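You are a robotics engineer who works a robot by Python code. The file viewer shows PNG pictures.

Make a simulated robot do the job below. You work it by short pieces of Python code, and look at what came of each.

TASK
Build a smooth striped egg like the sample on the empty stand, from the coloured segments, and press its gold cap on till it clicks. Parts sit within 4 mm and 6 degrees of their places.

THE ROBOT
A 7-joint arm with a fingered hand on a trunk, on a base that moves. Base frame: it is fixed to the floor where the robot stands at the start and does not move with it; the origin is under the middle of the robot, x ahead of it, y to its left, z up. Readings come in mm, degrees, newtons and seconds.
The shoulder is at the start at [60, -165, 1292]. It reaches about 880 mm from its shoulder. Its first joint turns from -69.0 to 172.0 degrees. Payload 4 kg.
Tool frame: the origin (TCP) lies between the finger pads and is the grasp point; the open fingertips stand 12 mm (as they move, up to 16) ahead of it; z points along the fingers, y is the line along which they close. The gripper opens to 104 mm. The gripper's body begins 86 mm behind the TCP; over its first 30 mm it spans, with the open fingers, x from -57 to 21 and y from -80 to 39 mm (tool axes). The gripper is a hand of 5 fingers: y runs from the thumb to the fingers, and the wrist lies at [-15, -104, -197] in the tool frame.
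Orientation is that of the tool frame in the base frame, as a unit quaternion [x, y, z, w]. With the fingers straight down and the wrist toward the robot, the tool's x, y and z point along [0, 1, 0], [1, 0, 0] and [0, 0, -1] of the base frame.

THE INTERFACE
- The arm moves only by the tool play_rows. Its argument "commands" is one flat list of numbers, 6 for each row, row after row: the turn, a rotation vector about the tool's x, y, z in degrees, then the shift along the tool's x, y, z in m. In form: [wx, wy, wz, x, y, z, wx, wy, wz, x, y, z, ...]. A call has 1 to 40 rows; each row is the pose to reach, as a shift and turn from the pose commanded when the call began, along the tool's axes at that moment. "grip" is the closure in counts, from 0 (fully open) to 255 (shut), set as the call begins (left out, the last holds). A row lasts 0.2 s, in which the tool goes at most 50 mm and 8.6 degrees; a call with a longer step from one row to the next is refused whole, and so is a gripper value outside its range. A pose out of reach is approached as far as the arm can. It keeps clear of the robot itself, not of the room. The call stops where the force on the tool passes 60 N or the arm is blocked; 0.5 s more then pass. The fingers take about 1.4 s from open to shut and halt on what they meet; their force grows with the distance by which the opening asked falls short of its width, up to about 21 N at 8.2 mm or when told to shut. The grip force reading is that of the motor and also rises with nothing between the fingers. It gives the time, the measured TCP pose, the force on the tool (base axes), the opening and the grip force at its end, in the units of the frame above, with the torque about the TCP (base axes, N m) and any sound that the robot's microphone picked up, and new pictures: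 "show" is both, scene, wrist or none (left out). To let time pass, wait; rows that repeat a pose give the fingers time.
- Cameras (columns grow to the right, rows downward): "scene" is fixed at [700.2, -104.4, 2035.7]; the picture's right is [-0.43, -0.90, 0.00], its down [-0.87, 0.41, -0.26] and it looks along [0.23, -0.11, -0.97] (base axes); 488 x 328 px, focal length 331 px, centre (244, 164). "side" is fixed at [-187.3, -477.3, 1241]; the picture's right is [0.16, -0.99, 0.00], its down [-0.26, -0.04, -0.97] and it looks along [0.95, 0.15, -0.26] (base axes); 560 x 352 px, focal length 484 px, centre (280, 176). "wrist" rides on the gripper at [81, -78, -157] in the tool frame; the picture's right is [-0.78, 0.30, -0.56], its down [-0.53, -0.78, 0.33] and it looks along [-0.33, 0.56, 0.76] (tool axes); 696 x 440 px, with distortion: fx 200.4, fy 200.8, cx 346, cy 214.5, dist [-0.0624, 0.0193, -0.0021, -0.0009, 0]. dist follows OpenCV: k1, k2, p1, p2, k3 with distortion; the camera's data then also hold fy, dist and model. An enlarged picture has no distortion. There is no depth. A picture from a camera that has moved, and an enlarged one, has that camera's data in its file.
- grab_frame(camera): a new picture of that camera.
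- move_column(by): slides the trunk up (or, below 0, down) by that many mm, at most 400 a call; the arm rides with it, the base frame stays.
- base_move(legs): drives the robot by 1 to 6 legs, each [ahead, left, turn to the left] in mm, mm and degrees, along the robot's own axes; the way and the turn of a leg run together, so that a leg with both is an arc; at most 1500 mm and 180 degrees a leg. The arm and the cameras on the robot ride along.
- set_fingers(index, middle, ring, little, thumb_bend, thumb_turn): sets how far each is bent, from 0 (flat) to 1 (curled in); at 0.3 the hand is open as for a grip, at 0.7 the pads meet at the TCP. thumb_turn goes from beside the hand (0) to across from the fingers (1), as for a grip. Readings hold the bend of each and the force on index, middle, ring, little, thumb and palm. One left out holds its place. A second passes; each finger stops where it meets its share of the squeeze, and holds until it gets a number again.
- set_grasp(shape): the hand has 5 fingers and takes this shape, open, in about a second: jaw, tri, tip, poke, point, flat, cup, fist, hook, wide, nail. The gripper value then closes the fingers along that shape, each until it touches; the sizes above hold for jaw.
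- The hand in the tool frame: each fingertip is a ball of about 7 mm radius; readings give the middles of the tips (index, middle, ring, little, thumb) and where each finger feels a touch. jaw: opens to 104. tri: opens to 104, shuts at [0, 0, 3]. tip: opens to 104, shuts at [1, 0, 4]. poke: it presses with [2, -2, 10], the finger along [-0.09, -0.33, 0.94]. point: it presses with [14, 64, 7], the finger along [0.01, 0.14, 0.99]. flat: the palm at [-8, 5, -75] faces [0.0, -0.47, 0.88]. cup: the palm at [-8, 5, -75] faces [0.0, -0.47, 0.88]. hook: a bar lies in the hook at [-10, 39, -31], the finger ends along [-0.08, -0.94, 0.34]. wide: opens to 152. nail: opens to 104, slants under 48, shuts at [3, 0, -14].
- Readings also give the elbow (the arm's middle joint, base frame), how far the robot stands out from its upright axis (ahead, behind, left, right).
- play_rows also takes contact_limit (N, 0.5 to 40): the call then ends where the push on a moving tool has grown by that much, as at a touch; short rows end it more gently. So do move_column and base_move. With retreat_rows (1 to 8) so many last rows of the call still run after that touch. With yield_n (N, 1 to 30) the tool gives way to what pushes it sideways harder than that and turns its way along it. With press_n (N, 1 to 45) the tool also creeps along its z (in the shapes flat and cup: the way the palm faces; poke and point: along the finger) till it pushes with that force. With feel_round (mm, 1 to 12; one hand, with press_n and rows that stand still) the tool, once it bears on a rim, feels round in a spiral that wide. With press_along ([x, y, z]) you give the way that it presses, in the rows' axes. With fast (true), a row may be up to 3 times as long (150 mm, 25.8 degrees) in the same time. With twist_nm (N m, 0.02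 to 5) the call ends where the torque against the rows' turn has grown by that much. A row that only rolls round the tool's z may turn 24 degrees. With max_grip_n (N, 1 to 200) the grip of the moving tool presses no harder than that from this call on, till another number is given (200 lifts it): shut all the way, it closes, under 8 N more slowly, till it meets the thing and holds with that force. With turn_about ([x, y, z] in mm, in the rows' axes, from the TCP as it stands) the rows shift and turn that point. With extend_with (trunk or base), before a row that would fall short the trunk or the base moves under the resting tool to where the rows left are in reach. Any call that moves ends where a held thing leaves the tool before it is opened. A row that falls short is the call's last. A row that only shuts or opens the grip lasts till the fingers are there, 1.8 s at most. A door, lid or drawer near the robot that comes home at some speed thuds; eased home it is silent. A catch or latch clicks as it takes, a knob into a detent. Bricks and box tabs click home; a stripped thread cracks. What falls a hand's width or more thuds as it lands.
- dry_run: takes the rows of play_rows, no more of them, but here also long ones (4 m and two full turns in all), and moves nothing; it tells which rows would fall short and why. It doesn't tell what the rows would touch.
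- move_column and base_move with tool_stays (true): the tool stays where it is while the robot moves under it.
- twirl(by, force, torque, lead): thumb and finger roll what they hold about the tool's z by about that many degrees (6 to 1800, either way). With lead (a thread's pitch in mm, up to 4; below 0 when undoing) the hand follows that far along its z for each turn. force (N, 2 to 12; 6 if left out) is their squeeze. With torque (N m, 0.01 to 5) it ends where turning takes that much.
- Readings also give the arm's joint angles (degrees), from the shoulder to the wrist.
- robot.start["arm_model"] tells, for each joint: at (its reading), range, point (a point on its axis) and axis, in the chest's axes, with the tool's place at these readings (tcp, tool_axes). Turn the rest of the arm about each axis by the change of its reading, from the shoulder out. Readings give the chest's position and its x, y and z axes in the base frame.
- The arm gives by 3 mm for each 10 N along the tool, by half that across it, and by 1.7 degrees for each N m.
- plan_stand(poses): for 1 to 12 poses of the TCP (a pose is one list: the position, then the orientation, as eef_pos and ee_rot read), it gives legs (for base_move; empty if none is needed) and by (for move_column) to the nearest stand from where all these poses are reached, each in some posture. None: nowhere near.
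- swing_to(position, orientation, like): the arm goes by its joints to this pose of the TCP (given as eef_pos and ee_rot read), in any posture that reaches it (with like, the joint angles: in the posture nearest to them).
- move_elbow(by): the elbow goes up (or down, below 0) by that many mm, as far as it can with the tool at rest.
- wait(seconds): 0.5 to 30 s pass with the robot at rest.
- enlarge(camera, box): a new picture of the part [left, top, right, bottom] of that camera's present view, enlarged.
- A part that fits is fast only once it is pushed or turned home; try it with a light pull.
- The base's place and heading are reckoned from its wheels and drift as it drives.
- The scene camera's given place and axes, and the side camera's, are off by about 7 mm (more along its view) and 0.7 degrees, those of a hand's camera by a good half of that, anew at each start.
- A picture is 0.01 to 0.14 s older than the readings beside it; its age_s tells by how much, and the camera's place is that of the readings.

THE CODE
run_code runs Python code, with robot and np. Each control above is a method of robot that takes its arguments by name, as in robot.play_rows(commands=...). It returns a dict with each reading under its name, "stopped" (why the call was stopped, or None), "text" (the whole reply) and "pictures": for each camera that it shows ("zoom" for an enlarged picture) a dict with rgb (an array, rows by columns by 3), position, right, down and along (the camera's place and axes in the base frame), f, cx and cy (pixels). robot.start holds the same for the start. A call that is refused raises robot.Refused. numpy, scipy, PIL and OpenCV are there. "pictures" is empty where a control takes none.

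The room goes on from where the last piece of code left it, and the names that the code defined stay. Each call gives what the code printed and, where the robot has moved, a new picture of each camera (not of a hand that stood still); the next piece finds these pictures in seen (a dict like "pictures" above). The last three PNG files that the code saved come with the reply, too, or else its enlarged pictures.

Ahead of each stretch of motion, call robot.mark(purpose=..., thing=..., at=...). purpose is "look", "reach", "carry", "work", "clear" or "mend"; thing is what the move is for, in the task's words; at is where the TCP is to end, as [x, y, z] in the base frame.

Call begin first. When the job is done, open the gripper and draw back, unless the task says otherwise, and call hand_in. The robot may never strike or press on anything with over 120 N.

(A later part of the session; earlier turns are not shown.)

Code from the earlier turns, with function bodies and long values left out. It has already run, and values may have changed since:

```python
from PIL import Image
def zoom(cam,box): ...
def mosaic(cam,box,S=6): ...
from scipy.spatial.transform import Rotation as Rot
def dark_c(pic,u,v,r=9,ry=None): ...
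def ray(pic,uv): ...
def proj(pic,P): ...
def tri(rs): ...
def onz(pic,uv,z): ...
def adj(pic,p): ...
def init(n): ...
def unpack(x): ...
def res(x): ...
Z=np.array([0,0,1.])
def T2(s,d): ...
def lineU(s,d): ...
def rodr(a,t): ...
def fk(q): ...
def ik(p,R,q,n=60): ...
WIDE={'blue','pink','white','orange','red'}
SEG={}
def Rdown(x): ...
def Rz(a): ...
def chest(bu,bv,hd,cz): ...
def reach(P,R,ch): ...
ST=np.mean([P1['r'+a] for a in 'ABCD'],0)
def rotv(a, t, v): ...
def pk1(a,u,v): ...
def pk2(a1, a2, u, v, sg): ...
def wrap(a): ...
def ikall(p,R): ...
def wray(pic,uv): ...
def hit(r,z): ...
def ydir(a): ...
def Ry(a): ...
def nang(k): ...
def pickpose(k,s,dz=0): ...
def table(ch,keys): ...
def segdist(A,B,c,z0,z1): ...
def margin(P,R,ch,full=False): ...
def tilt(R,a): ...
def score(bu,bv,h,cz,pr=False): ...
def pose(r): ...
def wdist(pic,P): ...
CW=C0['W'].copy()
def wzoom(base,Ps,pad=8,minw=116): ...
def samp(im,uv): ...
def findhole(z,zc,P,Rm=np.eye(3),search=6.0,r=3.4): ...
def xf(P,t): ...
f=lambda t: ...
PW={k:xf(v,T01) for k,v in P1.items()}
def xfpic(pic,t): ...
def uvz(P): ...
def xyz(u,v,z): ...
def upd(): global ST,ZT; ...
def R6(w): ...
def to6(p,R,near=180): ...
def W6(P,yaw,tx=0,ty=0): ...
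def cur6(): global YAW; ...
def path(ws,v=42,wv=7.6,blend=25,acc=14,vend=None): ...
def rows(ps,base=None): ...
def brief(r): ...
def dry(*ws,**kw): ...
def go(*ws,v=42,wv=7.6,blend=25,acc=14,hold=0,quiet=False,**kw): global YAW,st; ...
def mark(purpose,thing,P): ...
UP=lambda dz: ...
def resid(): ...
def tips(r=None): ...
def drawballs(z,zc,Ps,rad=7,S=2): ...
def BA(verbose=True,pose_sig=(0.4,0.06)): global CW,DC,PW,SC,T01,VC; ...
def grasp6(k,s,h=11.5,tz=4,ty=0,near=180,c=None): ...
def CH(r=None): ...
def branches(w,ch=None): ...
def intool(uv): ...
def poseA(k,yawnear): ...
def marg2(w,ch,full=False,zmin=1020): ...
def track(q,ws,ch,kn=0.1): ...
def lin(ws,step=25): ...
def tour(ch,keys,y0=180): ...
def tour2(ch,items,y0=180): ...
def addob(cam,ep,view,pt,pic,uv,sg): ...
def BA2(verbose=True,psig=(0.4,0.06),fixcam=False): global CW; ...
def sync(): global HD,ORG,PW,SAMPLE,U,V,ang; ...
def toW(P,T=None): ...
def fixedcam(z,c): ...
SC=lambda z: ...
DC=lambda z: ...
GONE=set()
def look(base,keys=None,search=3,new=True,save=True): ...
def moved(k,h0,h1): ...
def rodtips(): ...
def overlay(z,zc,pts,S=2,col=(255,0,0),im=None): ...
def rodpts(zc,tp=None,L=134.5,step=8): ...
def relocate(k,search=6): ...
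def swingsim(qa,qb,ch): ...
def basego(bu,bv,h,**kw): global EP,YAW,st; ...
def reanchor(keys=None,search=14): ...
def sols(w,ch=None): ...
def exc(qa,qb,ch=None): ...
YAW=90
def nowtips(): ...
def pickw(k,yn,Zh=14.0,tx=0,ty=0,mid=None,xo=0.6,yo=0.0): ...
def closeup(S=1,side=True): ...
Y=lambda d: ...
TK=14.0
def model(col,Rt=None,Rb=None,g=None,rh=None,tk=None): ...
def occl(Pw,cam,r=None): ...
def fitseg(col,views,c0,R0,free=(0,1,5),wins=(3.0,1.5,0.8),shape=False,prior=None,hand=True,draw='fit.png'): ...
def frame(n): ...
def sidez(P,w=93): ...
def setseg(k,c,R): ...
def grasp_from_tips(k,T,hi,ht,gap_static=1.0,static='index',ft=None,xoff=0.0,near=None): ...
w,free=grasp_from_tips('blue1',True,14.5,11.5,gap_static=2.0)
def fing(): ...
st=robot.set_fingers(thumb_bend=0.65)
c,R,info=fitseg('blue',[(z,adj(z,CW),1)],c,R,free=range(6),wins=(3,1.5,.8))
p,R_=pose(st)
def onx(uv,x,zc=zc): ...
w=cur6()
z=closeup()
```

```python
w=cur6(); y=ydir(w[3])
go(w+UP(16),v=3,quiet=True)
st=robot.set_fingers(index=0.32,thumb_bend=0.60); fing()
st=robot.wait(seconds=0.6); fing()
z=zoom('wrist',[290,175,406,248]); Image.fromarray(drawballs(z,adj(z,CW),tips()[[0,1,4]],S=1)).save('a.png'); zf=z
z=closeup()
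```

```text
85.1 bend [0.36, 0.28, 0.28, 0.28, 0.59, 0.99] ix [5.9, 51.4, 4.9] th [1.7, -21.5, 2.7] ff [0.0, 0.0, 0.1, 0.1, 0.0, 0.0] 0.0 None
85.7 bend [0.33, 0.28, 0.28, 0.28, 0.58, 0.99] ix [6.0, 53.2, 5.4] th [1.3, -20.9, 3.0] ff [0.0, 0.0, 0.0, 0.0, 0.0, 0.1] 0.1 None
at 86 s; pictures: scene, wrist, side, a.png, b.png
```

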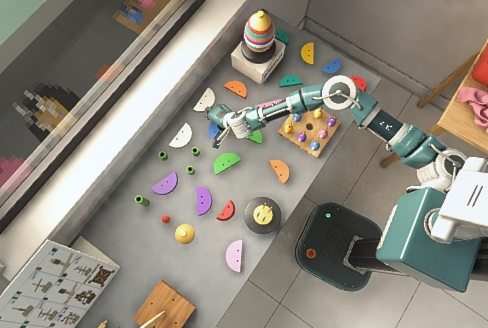

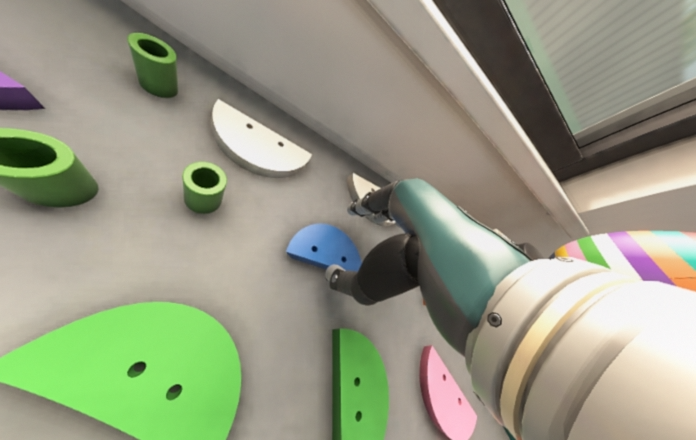

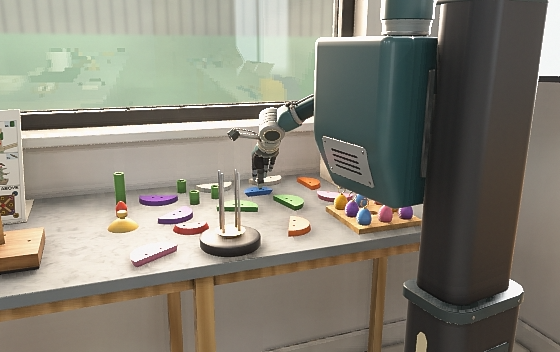

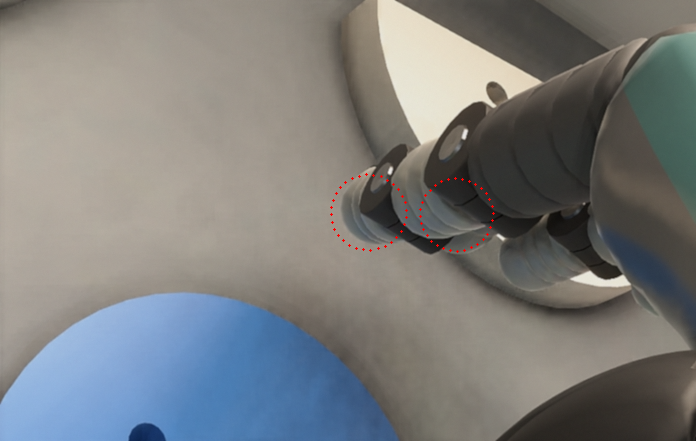

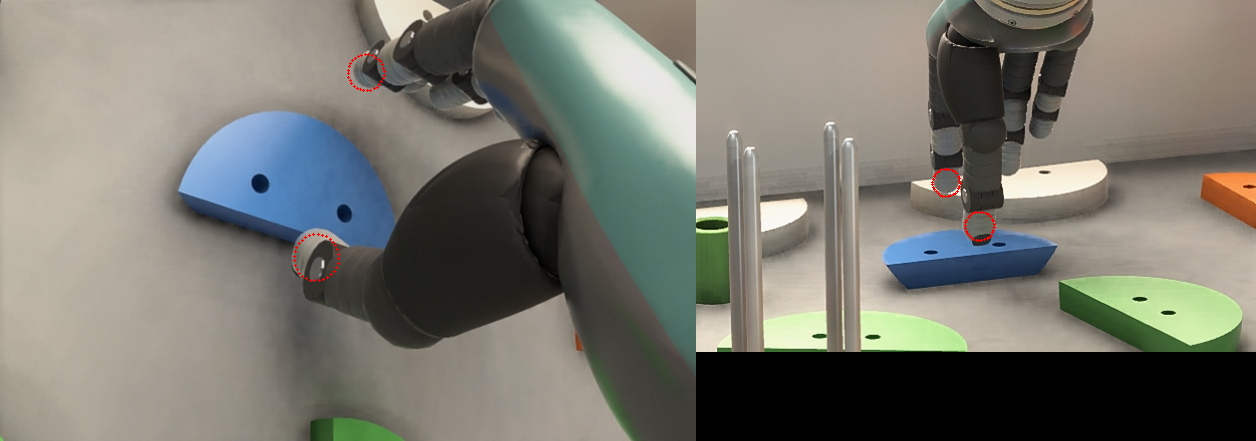

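```python
p,R_=pose(st); zcf=adj(zf,CW)
for x in(12,13,14): print(x,'DIP',onx((382,176),x,zcf),'PIP',onx((454,141),x+.5,zcf),'thumb IP',onx((321,266),x-3,adj(z,CW)))
print('visual tip',onx((372,211),6,zcf))
zc=adj(z,CW); h0=onz(zc,(260,183),ZT+14); h1=onz(zc,(345,213),ZT+14); a=(h1-h0)/np.linalg.norm(h1-h0); n=np.cross(Z,a)
c,R,info=fitseg('blue',[(z,zc,1)],(h0+h1)/2-12*n,frame(n),wins=(1.5,.8)); print(uvz(c),info); setseg('blue1',c,R); print(nang('blue1'))
```

```text
12 DIP [12.   51.44 -7.34] PIP [ 12.5   47.49 -29.27] thumb IP [  9.   -29.19 -16.5 ]
13 DIP [13.   49.62 -9.47] PIP [ 13.5   45.72 -31.1 ] thumb IP [ 10.   -29.84 -18.42]
14 DIP [ 14.    47.79 -11.6 ] PIP [ 14.5   43.94 -32.94] thumb IP [ 11.   -30.49 -20.34]
visual tip [ 6.   53.07  4.3 ]
[753.73 408.82 814.63] {'x': array([-0.06, -0.16,  0.  ,  0.  ,  0.  , -0.11,  0.  ,  0.  ,  0.  ,  0.  ,  0.  ]), 'n': 131, 'med': 0.13, 'inl': 0.99, 'sd': array([0.04, 0.03, 0.1 ])}
91.95333912614039
at 86 s; pictures: fit.png
```

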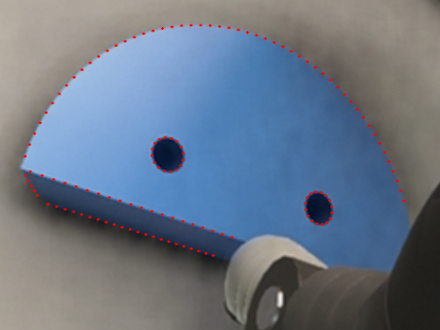

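```python
st=robot.set_fingers(index=0.375,thumb_bend=0.625); fing()
ft=np.array(st['fingertips']); ft[0]=[6,48,5]; 
w,free=grasp_from_tips('blue1',True,8.5,10.5,gap_static=2.0,ft=ft); w[2]=cur6()[2]-4
go(w,v=10,hold=2); fing()
zf=zoom('wrist',[290,175,406,248]); Image.fromarray(drawballs(zf,adj(zf,CW),tips()[[0,4]],S=1)).save('a.png')
```

```text
87.0 bend [0.28, 0.28, 0.28, 0.28, 0.61, 0.99] ix [7.2, 61.7, 2.1] th [2.7, -17.9, 3.2] ff [0.1, 0.0, 0.0, 0.1, 0.0, 0.1] 0.0 None
t 88.1 stopped None uvz [758.74 411.16 832.3 ] yaw/tilt [89.17  0.16  0.04] F [0.2, -0.4, 0.7] T [0.0, -0.01, 0.01] w 53.4 ff [0.0, 0.1, 0.1, 0.0, 0.1, 0.0] q [  90.   19. -120.   60.   67.  -44.   69.] elbow [ 962.   84. 1164.]
    ['mean force: [-0.16, 0.05, 0.16]', "joints allow a turn about the tool's z of: [50.0, -30.0]"]
88.1 bend [0.37, 0.28, 0.28, 0.28, 0.61, 0.99] ix [6.7, 50.2, 3.8] th [2.7, -17.9, 3.2] ff [0.0, 0.1, 0.1, 0.0, 0.1, 0.0] 0.0 None
at 88 s; pictures: scene, wrist, side, a.png
```

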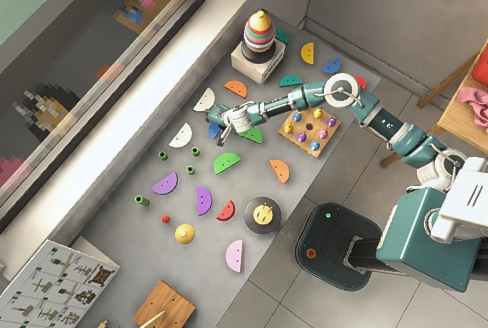

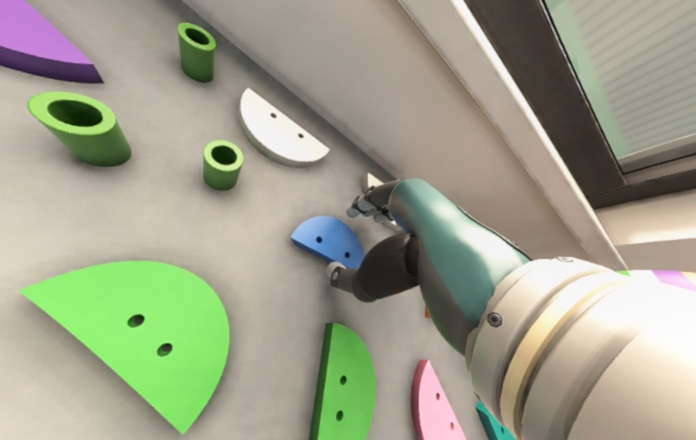

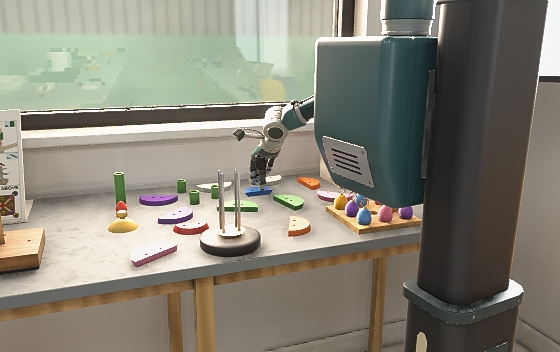

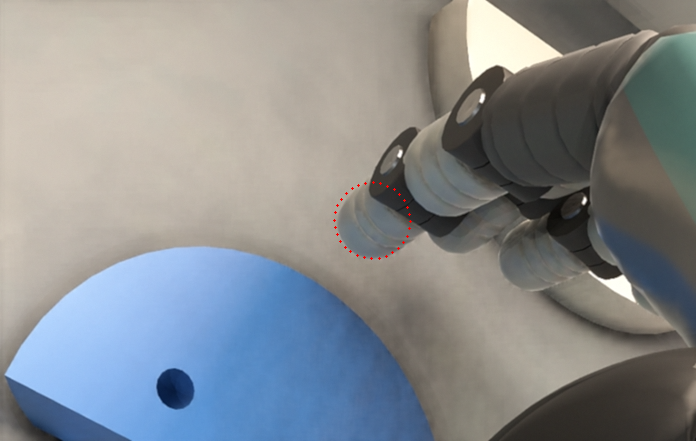

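```python
p,R_=pose(st); zcf=adj(zf,CW); ix=np.array(st['fingertips'][0])
for x in(13,13.7,14.4):
    d=onx((392,160),x,zcf); print(x,'DIP',d,'len',np.linalg.norm((d-ix)[1:]),'lean in',np.degrees(np.arctan2(ix[1]-d[1],ix[2]-d[2])),'PIP',onx((471,106),x+.5,zcf))
```

```text
13 DIP [13.   54.35 -8.34] len 12.827495835609428 lean in -18.87362364431154 PIP [ 13.5   54.39 -30.52]
13.7 DIP [13.7  53.05 -9.81] len 13.904871323447257 lean in -11.842680263586788 PIP [ 14.2   53.09 -31.78]
14.4 DIP [ 14.4   51.76 -11.28] len 15.16023725865691 lean in -5.897863481846054 PIP [ 14.9   51.78 -33.04]
at 88 s; pictures: none, as the robot has not moved
```

```python
w,free=grasp_from_tips('blue1',True,8.8,10.0,gap_static=3.6); print(uvz(w[:3]),w[3:],free)
go(w,v=10,hold=2); print(cur6()-w,tips()[[0,1,2,4],2]-ZT)
z=closeup()
c,R,info=fitseg('blue',[(z,adj(z,CW),1)],SEG['blue1']['c'],frame(SEG['blue1']['n']),free=(0,1,2,5),wins=(1.5,.8),draw=None); print(info); print('tips in piece frame',(tips()[[0,4]]-c)@R)
```

```text
[757.37 411.92 813.67] [88.59  0.5   0.  ] 8.06968552013185
t 89.8 stopped None uvz [756.95 412.87 814.5 ] yaw/tilt [88.65  0.16  0.04] F [-1.0, -0.2, 0.3] T [-0.01, -0.02, 0.0] w 53.4 ff [0.0, 0.0, 0.0, 0.1, 0.0, 0.0] q [  88.   18. -119.   57.   66.  -43.   70.] elbow [ 955.   82. 1149.]
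    ['mean force: [0.22, -0.16, 0.2]', "joints allow a turn about the tool's z of: [50.0, -30.0]"]
[ 0.62  0.84  0.83  0.06 -0.35  0.04] [ 9.94 11.09 13.18 10.72]
{'x': array([ 0.12, -0.07,  0.83,  0.  ,  0.  ,  0.12,  0.  ,  0.  ,  0.  ,  0.  ,  0.  ]), 'n': 130, 'med': 0.09, 'inl': 1.0, 'sd': array([0.08, 0.09, 0.16, 0.09])}
tips in piece frame [[ -0.46  54.5   -4.89]
 [ -0.53 -13.72  -4.11]]
at 90 s; pictures: scene, wrist, side, b.png
```

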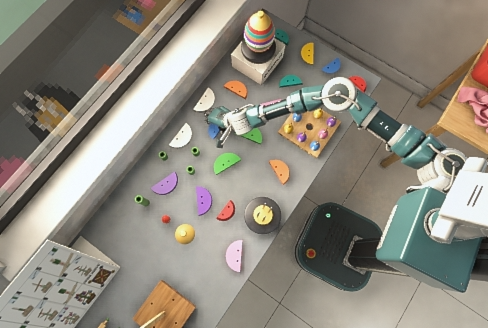

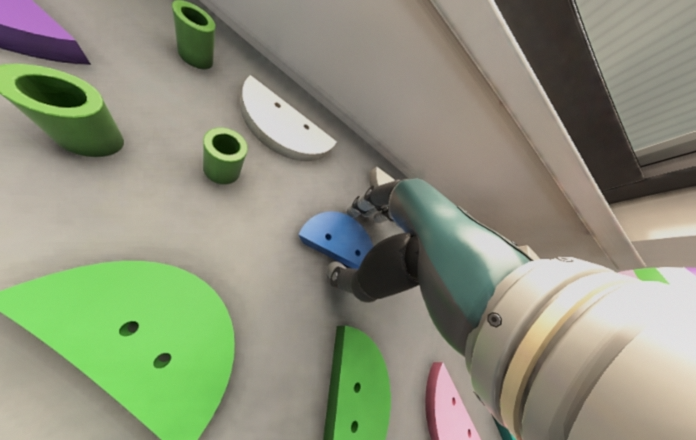

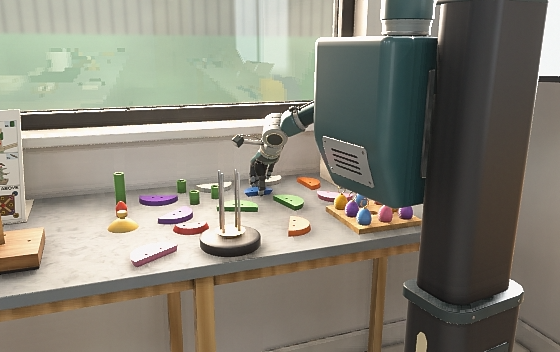

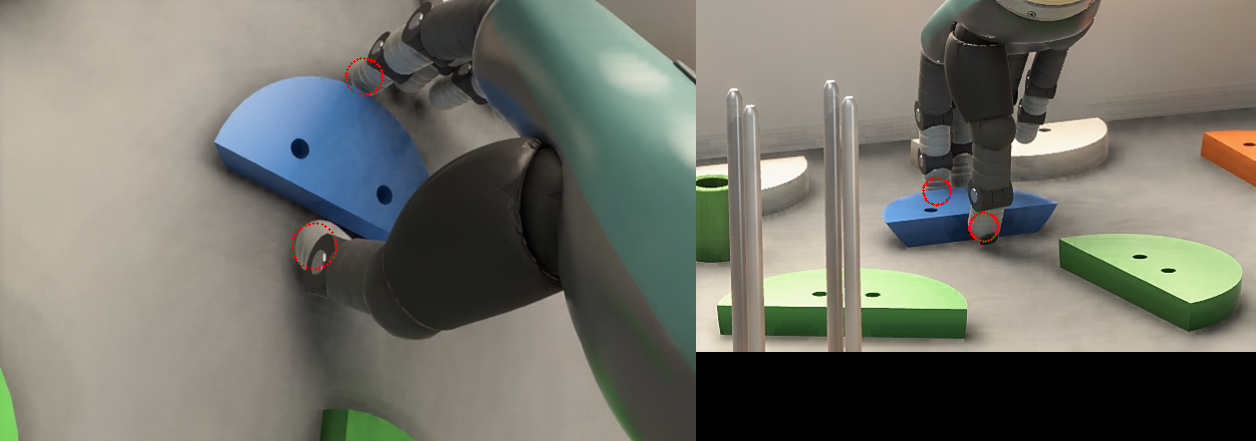

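```python
def holes_init(z,zc,c,R,col,search=8):
    s,off=(18,12) if col in WIDE else (12,18); H=[c+R[:,1]*off+R[:,0]*s*i for i in(-1,1)]; o=[]
    for P in H:
        uv,q=findhole(z,zc,P,R,search=search)
        if uv is not None and q>0.2 and not occl(P[None],zc['position'])[0]: o.append(onz(zc,uv,P[2])-P)
    return c+np.mean(o,0) if o else c
def tiltof(R): return np.degrees([np.arcsin(R[2,1]),np.arcsin(R[2,0])]).round(1)
def check(col,c,R,draw='fit.png',search=8,pic=True):
    z=closeup() if pic else zoom('wrist',[265,185,425,335]); zc=adj(z,CW); c=holes_init(z,zc,c,R,col,search)
    c,R,info=fitseg(col,[(z,zc,1)],c,R,free=range(6),wins=(3,2,1.2,.8),draw=draw,prior=[10,10,3,5,5,10]); print('n',info['n'],'med',info['med'],'inl',info['inl'],'arc up / roll',tiltof(R),'top h',round(c[2]-ZT,1),'tips in piece frame',((tips()[[0,4]]-c)@R).round(1).tolist()); return c,R
st=robot.set_fingers(thumb_bend=0.76); fing()
c,R=check('blue',c,R)
```

```text
91.0 bend [0.32, 0.28, 0.28, 0.28, 0.8, 1.0] ix [7.8, 57.7, 2.5] th [5.4, 3.3, -0.5] ff [8.1, 0.0, 0.0, 0.0, 8.3, 0.0] 7.9 [[8.1, 53.2, -0.5], None, None, None, [6.4, 7.9, 0.4]]
n 13 med 1.18 inl 0.46 arc up / roll [-0.3  0.4] top h 14.9 tips in piece frame [[-9.9, 69.5, -3.3], [-7.6, 15.1, -0.5]]
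at 91 s; pictures: scene, wrist, side, b.png, fit.png
```

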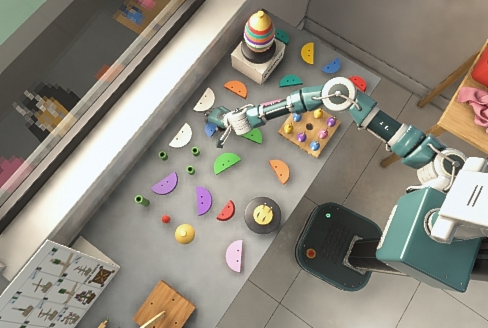

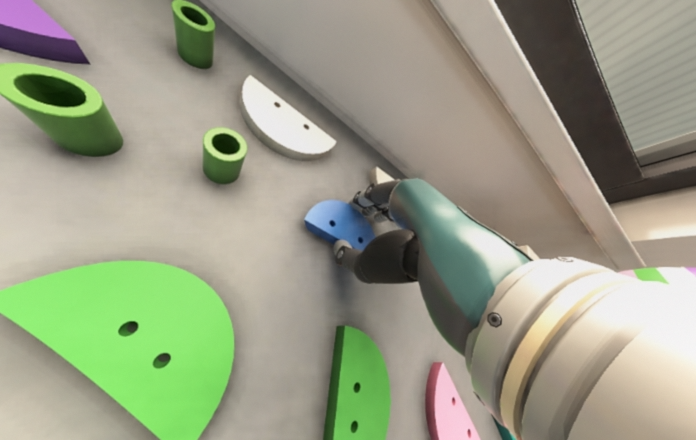

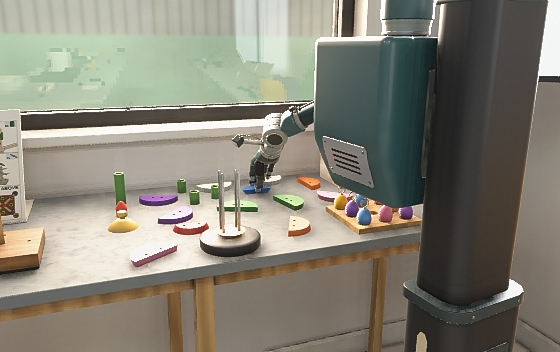

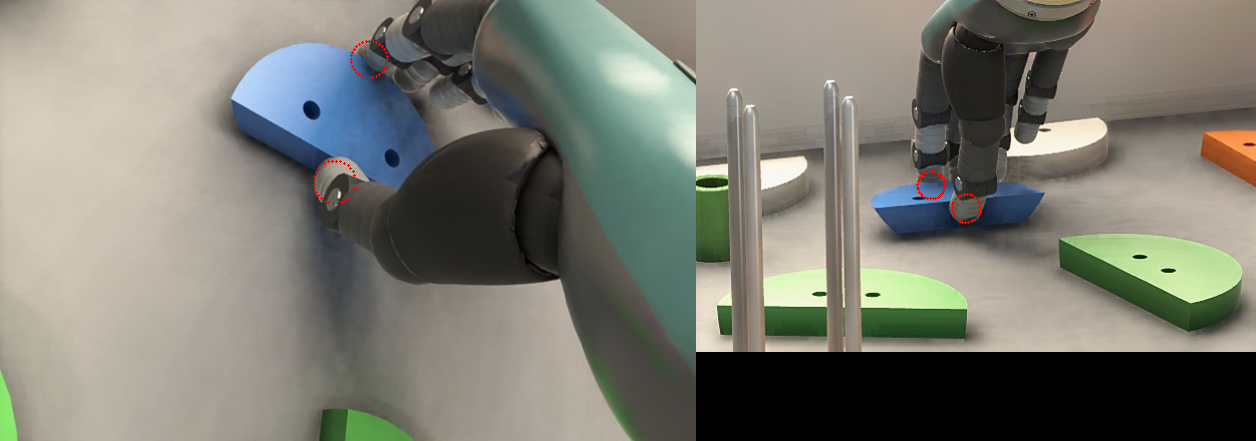

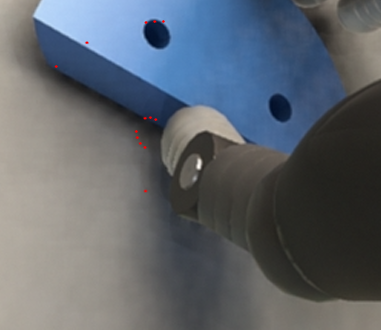

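```python
def init_held(T=True):
    t=tips(); a,b=(t[4],t[0]) if T else (t[0],t[4]); n=b-a; n[2]=0; n/=np.linalg.norm(n)
    c=a+n*5.0; c[2]=(a[2]+b[2])/2+3.5; return c,frame(n)
c,R=init_held(); c,R=check('blue',c,R,search=6,pic=False)
```

```text
n 114 med 0.07 inl 0.97 arc up / roll [-3.6 -1.1] top h 17.5 tips in piece frame [[0.6, 48.9, -3.4], [-0.3, -5.7, -3.6]]
at 91 s; pictures: fit.png
```

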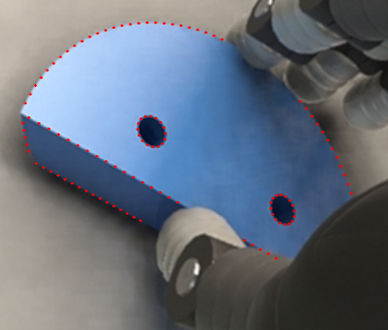

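```python
def sethand(c,R):
    global HC,HR
    p,Rt=pose(st); HC=Rt.T@(c-p); HR=Rt.T@R
def held(r=None):
    p,Rt=pose(r or st); return p+Rt@HC,Rt@HR
def remeasure(col,draw='fit.png',search=4,pic=False):
    c0,R0=held(); c,R=check(col,c0,R0,draw=draw,search=search,pic=pic); print('slip',(c-c0)@R0,np.degrees(Rot.from_matrix(R0.T@R).as_rotvec())); sethand(c,R); return c,R
sethand(c,R); GONE.add('blue1')
w=cur6(); mark('carry','blue segment',np.r_[ST[:2],ST[2]+25])
go(w+UP(40),v=20,acc=8,hold=1); fing()
c,R=remeasure('blue')
```

```text
t 92.4 stopped None uvz [757.25 411.78 853.7 ] yaw/tilt [88.65  0.55 -0.19] F [0.4, 0.0, -0.9] T [0.0, 0.01, -0.01] w 39.8 ff [8.3, 0.1, 0.1, 0.0, 8.5, 0.0] q [  92.   20. -120.   61.   70.  -46.   68.] elbow [ 963.   83. 1177.]
    ['touch: [[7.5, 53.5, 0.2], -, -, -, [5.3, 7.8, 0.3]]', "joints allow a turn about the tool's z of: [60.0, -70.0]"]
92.4 bend [0.33, 0.28, 0.28, 0.28, 0.8, 1.0] ix [7.8, 57.7, 2.5] th [5.4, 3.3, -0.5] ff [8.3, 0.1, 0.1, 0.0, 8.5, 0.0] 8.1 [[7.5, 53.5, 0.2], None, None, None, [5.3, 7.8, 0.3]]
n 115 med 0.11 inl 0.97 arc up / roll [-3.9 -1. ] top h 56.9 tips in piece frame [[1.5, 48.0, -3.6], [0.9, -6.5, -3.8]]
slip [-1.17  0.88  0.16] [ 0.08  0.14 -0.37]
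at 92 s; pictures: scene, wrist, side, fit.png
```

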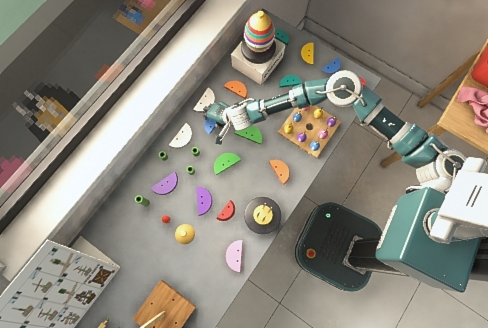

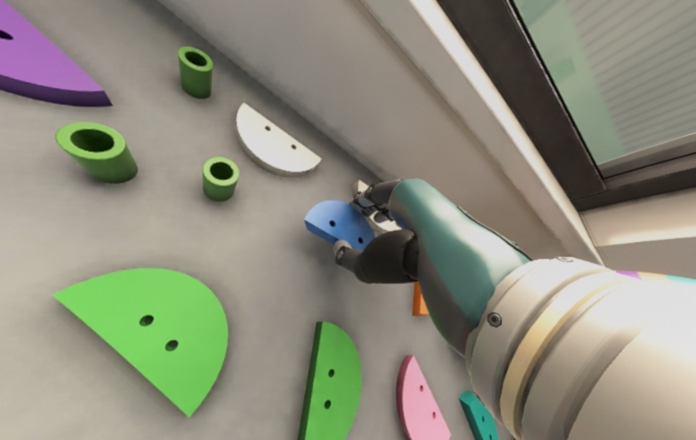

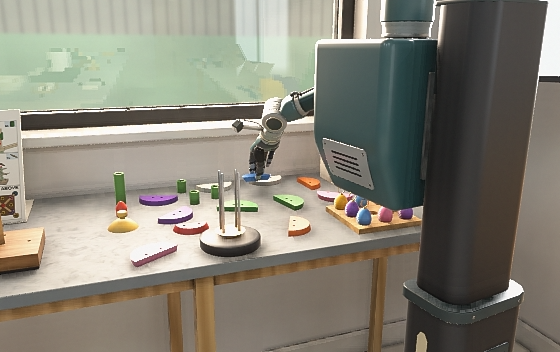

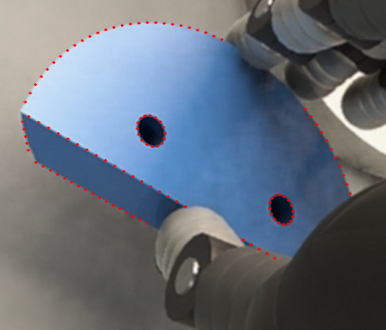

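```python
p_,R_=pose(robot.start); wp=robot.start['pictures']['wrist']; MR=R_.T@np.stack([wp['right'],wp['down'],wp['along']],1); MP=R_.T@(wp['position']-p_)
def fresh(z):
    """take the tool pose from a wrist picture (the arm may have settled since the last reply)"""
    Rt=Rot.from_matrix(np.stack([z['right'],z['down'],z['along']],1)@MR.T); st['ee_rot']=list(Rt.as_quat()); st['eef_pos']=list(z['position']-Rt.as_matrix()@MP)
def check(col,c,R,draw='fit.png',search=8,pic=False,z=None):
    z=z or zoom('wrist',[265,185,425,335]); zc=adj(z,CW); c=holes_init(z,zc,c,R,col,search)
    c,R,info=fitseg(col,[(z,zc,1)],c,R,free=range(6),wins=(3,2,1.2,.8),draw=draw,prior=[10,10,3,5,5,10]); print('n',info['n'],'med',info['med'],'inl',info['inl'],'arc up / roll',tiltof(R),'top h',round(c[2]-ZT,1),'tips in piece frame',((tips()[[0,4]]-c)@R).round(1).tolist()); return c,R
def remeasure(col,draw='fit.png',search=4):
    global ZL
    ZL=zoom('wrist',[265,180,425,330]); fresh(ZL); c0,R0=held(); c,R=check(col,c0,R0,draw=draw,search=search,z=ZL); print('slip',(c-c0)@R0,np.degrees(Rot.from_matrix(R0.T@R).as_rotvec())); sethand(c,R); return c,R
c,R=remeasure('blue',draw=None)
DST=np.zeros(3)   # local correction of the stand: x, y, yaw
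def standframe(nang_):
    a=(PW['rC']+PW['rD']-PW['rA']-PW['rB'])/36+np.cross((PW['rA']+PW['rC']-PW['rB']-PW['rD'])/24,Z)*(24/36)**2; a/=np.linalg.norm(a)
    return ST+np.r_[DST[:2],0],frame(Rz(nang_+DST[2])@a)
def place6(nang_,zb,near=None):
    """tool pose with the held segment level on the stand's axis, its underside zb over the rod tips"""
    c,R=standframe(nang_); c=c+Z*(zb+TK); Rt=R@HR.T; return to6(c-Rt@HC,Rt,near=near or YAW)
w=place6(90,12); print(uvz(w[:3]),w[3:]); w0=cur6()
via=w0.copy(); via[2]=w[2]+5; via[:2]+=(w[:2]-w0[:2])*0.35; via2=w+UP(12); via2[:2]+=(w0[:2]-w[:2])*0.15
dry(via,via2,w)
go(via,via2,w,v=36,blend=35,hold=2); fing()
c,R=remeasure('blue',draw=None)
zc=adj(ZL,CW); im=overlay(ZL,zc,rodpts(zc)); Image.fromarray(im).save('a.png')
zs,zsc,_=sidez(ST+Z*5); P,T_,K=model('blue'); im=overlay(zs,zsc,rodpts(zsc,L=50)); im=overlay(zs,zsc,c+P[::3]@R.T,col=(255,255,0),im=im); Image.fromarray(im).save('b.png')
```

```text
n 116 med 0.11 inl 0.95 arc up / roll [-3.9 -1. ] top h 56.8 tips in piece frame [[1.8, 47.7, -4.9], [1.2, -6.9, -5.0]]
slip [-0.3  0.3  1.2] [ 0.13 -0.08  0.  ]
[584.1   72.05 992.48] [87.11 -3.25 -0.92]
every row is in reach
fingertips at the last pose, as now bent (base frame): [[845.0, -200.0, 994.0], [858.0, -214.0, 993.0], [864.0, -230.0, 997.0], [868.0, -246.0, 1017.0], [797.0, -227.0, 993.0]]
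t 97.0 stopped None uvz [583.26  72.73 992.  ] yaw/tilt [86.91 -3.43 -0.98] F [0.2, 0.3, -0.5] T [0.01, 0.01, -0.03] w 39.8 ff [8.2, 0.0, 0.0, 0.1, 8.4, 0.1] q [ 116.    2. -109.  116.   72.  -86.  126.] elbow [ 862.   49. 1319.]
    ['mean force: [0.04, 0.01, -0.12]', 'touch: [[8.3, 53.0, -1.1], -, -, -, [6.2, 8.4, 0.2]]', "joints allow a turn about the tool's z of: [70.0, -270.0]"]
97.0 bend [0.33, 0.28, 0.28, 0.28, 0.8, 1.0] ix [7.8, 57.7, 2.5] th [5.4, 3.3, -0.5] ff [8.2, 0.0, 0.0, 0.1, 8.4, 0.1] 8.1 [[8.3, 53.0, -1.1], None, None, None, [6.2, 8.4, 0.2]]
n 117 med 0.11 inl 0.95 arc up / roll [-0.  -0.1] top h 196.8 tips in piece frame [[2.2, 47.7, -4.8], [1.4, -6.8, -5.0]]
slip [-0.23 -0.01  0.02] [-0.14  0.06  0.14]
at 97 s; pictures: scene, wrist, side, a.png, b.png
```

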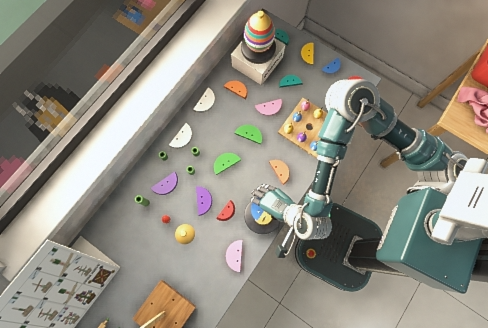

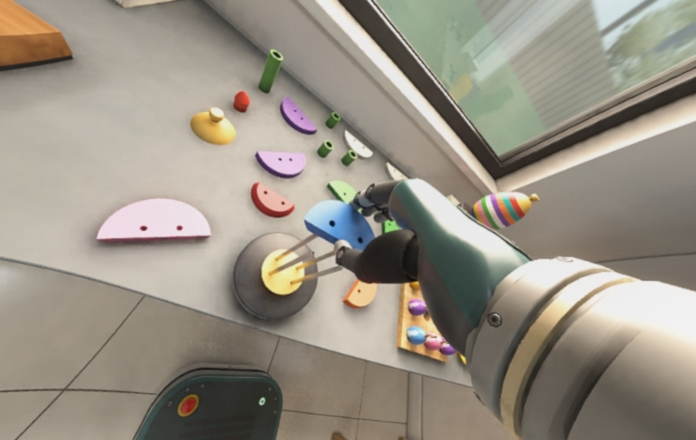

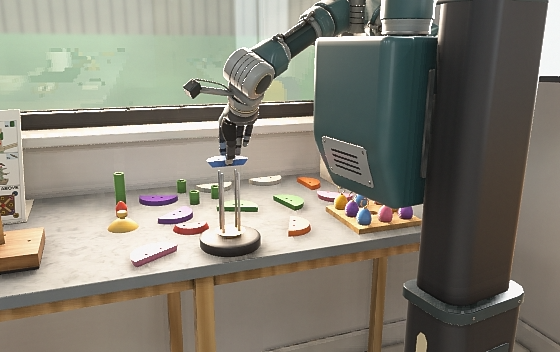

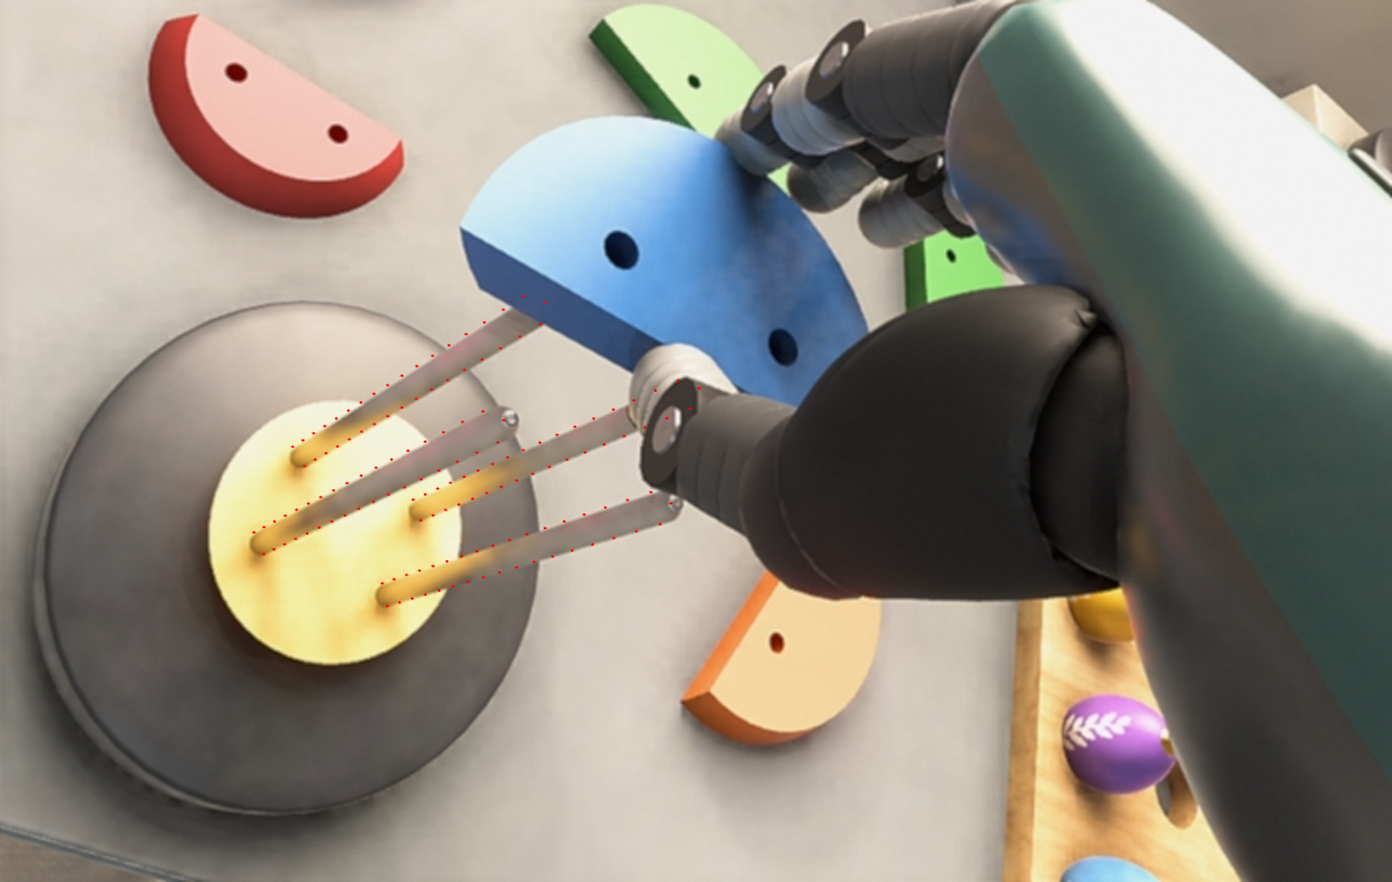

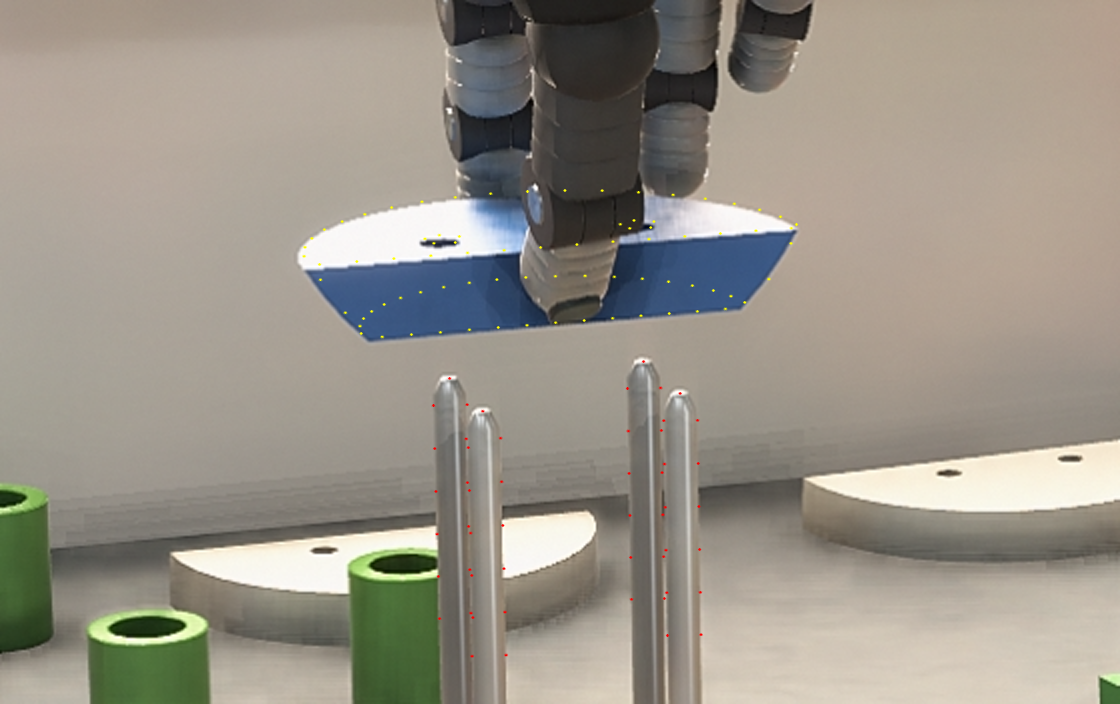

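```python
def relerr(nang_):
    c,R=held(); cs,Rs=standframe(nang_); print('rel. to stand (chord, n, underside over tips)',(c-cs)@Rs-[0,0,TK],'rot',np.degrees(Rot.from_matrix(Rs.T@R).as_rotvec()))
relerr(90)
w=place6(90,-16); mark('carry','blue segment',place6(90,-70))
go(place6(90,6),w,v=4,blend=2,contact_limit=3,hold=1); fing()
c,R=remeasure('blue',draw=None); relerr(90)
def view2(col,L=50):
    zc=adj(ZL,CW); tp=rodtips()+np.r_[DST[:2],0]; im=overlay(ZL,zc,rodpts(zc,tp,step=16),S=1)
    zs,zsc,_=sidez(ST-Z*45,w=130); i2=zs['rgb']
    Image.fromarray(np.hstack([im,np.pad(i2,((0,im.shape[0]-i2.shape[0]),(0,0),(0,0)))])).save('b.png')
view2('blue')
```

```text
rel. to stand (chord, n, underside over tips) [-0.13  0.95 11.41] rot [-0.05  0.07 -0.24]
t 98.8 stopped None uvz [582.21  73.1  966.1 ] yaw/tilt [87.26 -3.27 -0.95] F [-0.1, -0.9, -0.7] T [-0.01, -0.02, -0.02] w 39.8 ff [8.2, 0.1, 0.0, 0.1, 8.3, 0.1] q [ 113.    1. -111.  116.   69.  -86.  128.] elbow [ 857.   58. 1303.]
    ['touch: [[7.0, 52.9, 0.1], -, -, -, [5.1, 7.9, 0.2]]', "joints allow a turn about the tool's z of: [80.0, -80.0]"]
98.8 bend [0.33, 0.28, 0.28, 0.28, 0.8, 1.0] ix [7.8, 57.7, 2.5] th [5.4, 3.3, -0.5] ff [8.2, 0.1, 0.0, 0.1, 8.3, 0.1] 8.6 [[7.0, 52.9, 0.1], None, None, None, [5.1, 7.9, 0.2]]
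n 114 med 0.15 inl 0.89 arc up / roll [ 0.1 -0.2] top h 168.0 tips in piece frame [[1.8, 47.8, -5.0], [1.3, -6.7, -4.9]]
slip [ 0.13 -0.17 -0.03] [ 0.32  0.19 -0.25]
rel. to stand (chord, n, underside over tips) [ -0.67   0.2  -17.38] rot [0.1  0.19 0.04]
at 99 s; pictures: scene, wrist, side, b.png
```

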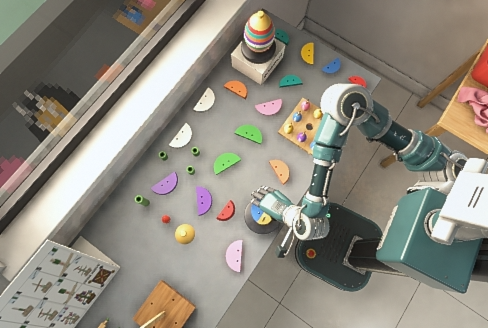

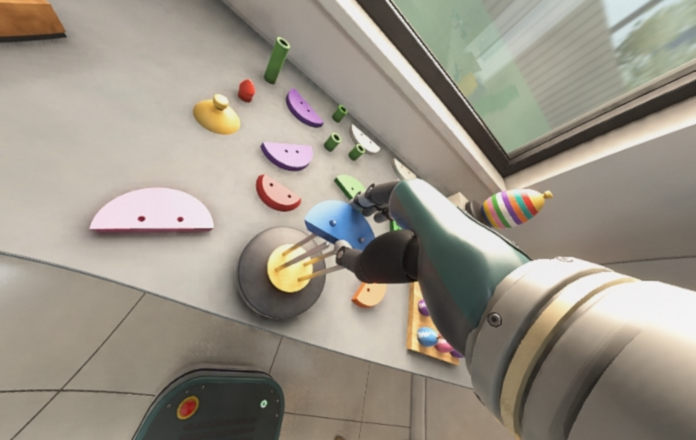

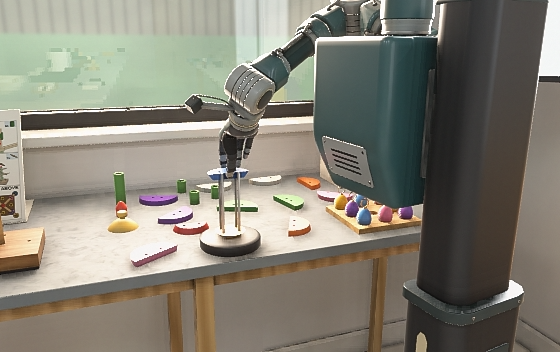

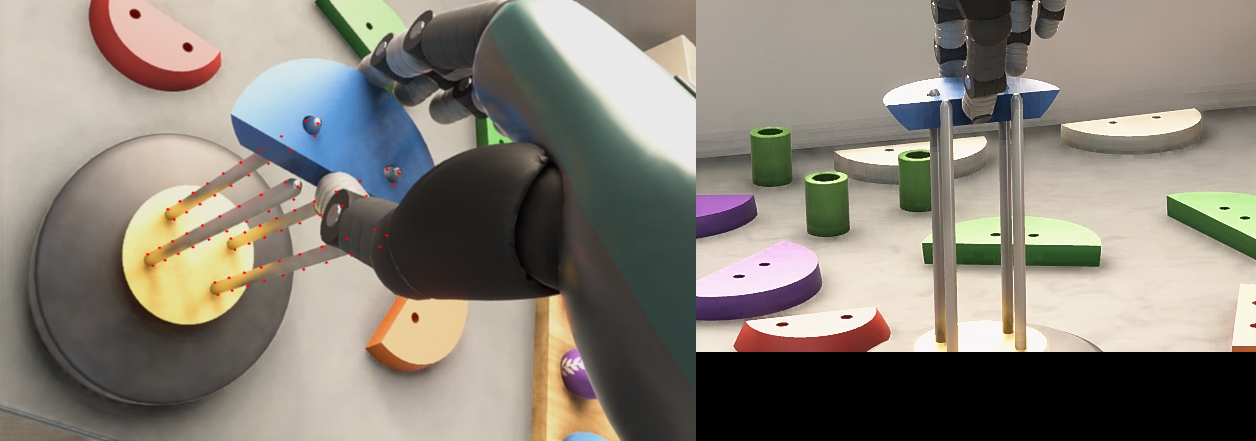

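```python
def settle():
    for i in range(3):
        a=pose(st)[0]; fresh(robot.grab_frame(camera='wrist')['pictures']['wrist'])
        if i and np.linalg.norm(pose(st)[0]-a)<0.15: break
def rodsintool():
    p,Rt=pose(st); print('rod tips in tool',((rodtips()+np.r_[DST[:2],0]-p)@Rt).round().tolist())
go(place6(90,-70),v=5,contact_limit=3,hold=1); fing()
c,R=remeasure('blue',draw=None); relerr(90); rodsintool(); view2('blue')
```

```text
t 101.6 stopped None uvz [583.35  71.87 913.4 ] yaw/tilt [87.26 -3.27 -0.95] F [-0.1, 0.6, -0.4] T [-0.01, 0.02, 0.02] w 39.8 ff [8.2, 0.1, 0.0, 0.0, 8.4, 0.1] q [ 107.   -1. -116.  115.   62.  -85.  132.] elbow [ 843.   67. 1267.]
    ['touch: [[7.1, 52.5, 0.3], -, -, -, [6.1, 7.7, -0.1]]', "joints allow a turn about the tool's z of: [60.0, -90.0]"]
101.6 bend [0.33, 0.28, 0.28, 0.28, 0.8, 1.0] ix [7.8, 57.7, 2.5] th [5.4, 3.3, -0.5] ff [8.2, 0.1, 0.0, 0.0, 8.4, 0.1] 8.5 [[7.1, 52.5, 0.3], None, None, None, [6.1, 7.7, -0.1]]
n 107 med 0.15 inl 0.92 arc up / roll [ 0.4 -0.2] top h 116.2 tips in piece frame [[1.7, 47.7, -4.9], [1.5, -6.8, -4.5]]
slip [-0.12  0.1  -0.37] [ 0.24 -0.03 -0.29]
rel. to stand (chord, n, underside over tips) [  0.13  -0.35 -69.18] rot [ 0.38  0.21 -0.26]
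rod tips in tool [[25.0, 25.0, -59.0], [24.0, 1.0, -61.0], [-11.0, 27.0, -59.0], [-12.0, 3.0, -60.0]]
at 102 s; pictures: scene, wrist, side, b.png
```

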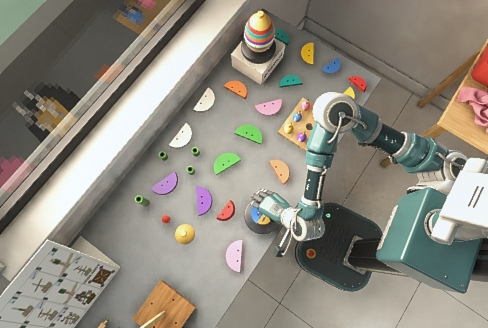

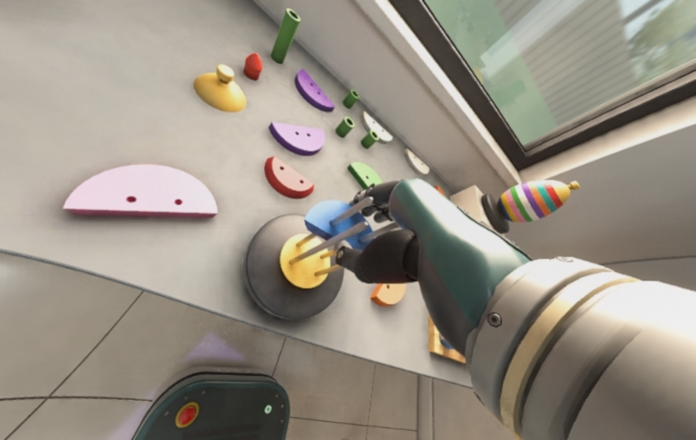

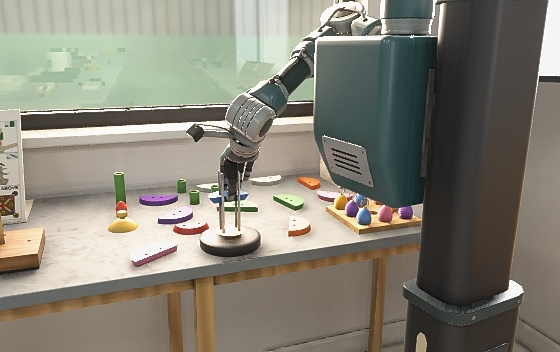

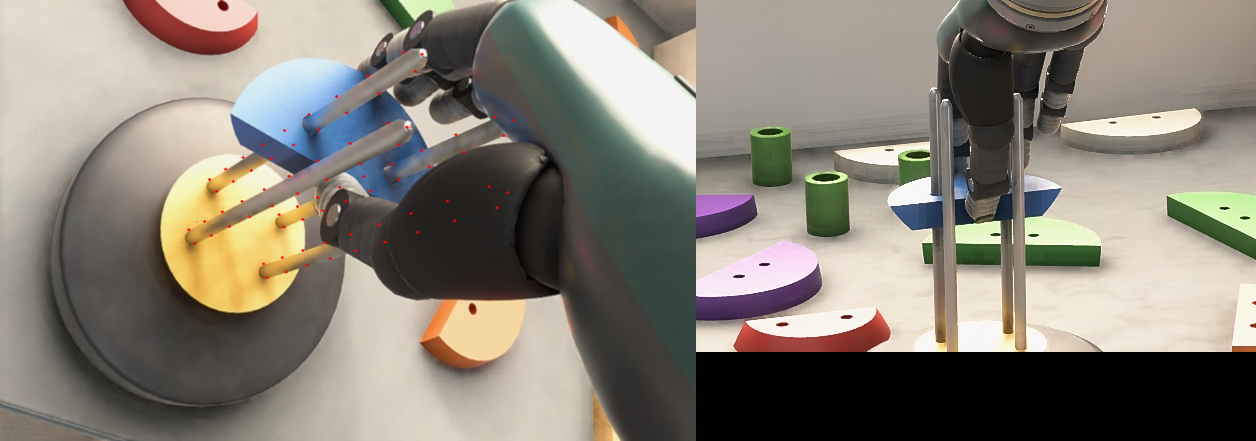

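```python
mark('clear','blue segment',cur6()+UP(85))
st=robot.set_fingers(index=0.26,thumb_bend=0.5); brief(st); fing()
ZL=zoom('wrist',[240,180,425,330]); fresh(ZL); view2('blue')
```

```text
t 102.8 stopped None uvz [583.32  71.42 913.3 ] yaw/tilt [87.32 -3.17 -1.01] F [-0.6, -0.7, -0.2] T [0.02, -0.01, 0.02] w 84.6 ff [0.1, 0.0, 0.1, 0.0, 0.1, 0.0] q [ 107.   -1. -116.  115.   62.  -85.  132.] elbow [ 843.   67. 1267.]
    ['mean force: [-0.18, -0.06, -0.28]']
102.8 bend [0.26, 0.28, 0.28, 0.28, 0.58, 0.99] ix [6.9, 65.8, 0.5] th [0.3, -34.5, 2.7] ff [0.1, 0.0, 0.1, 0.0, 0.1, 0.0] 0.1 None
at 103 s; pictures: scene, wrist, side, b.png
```

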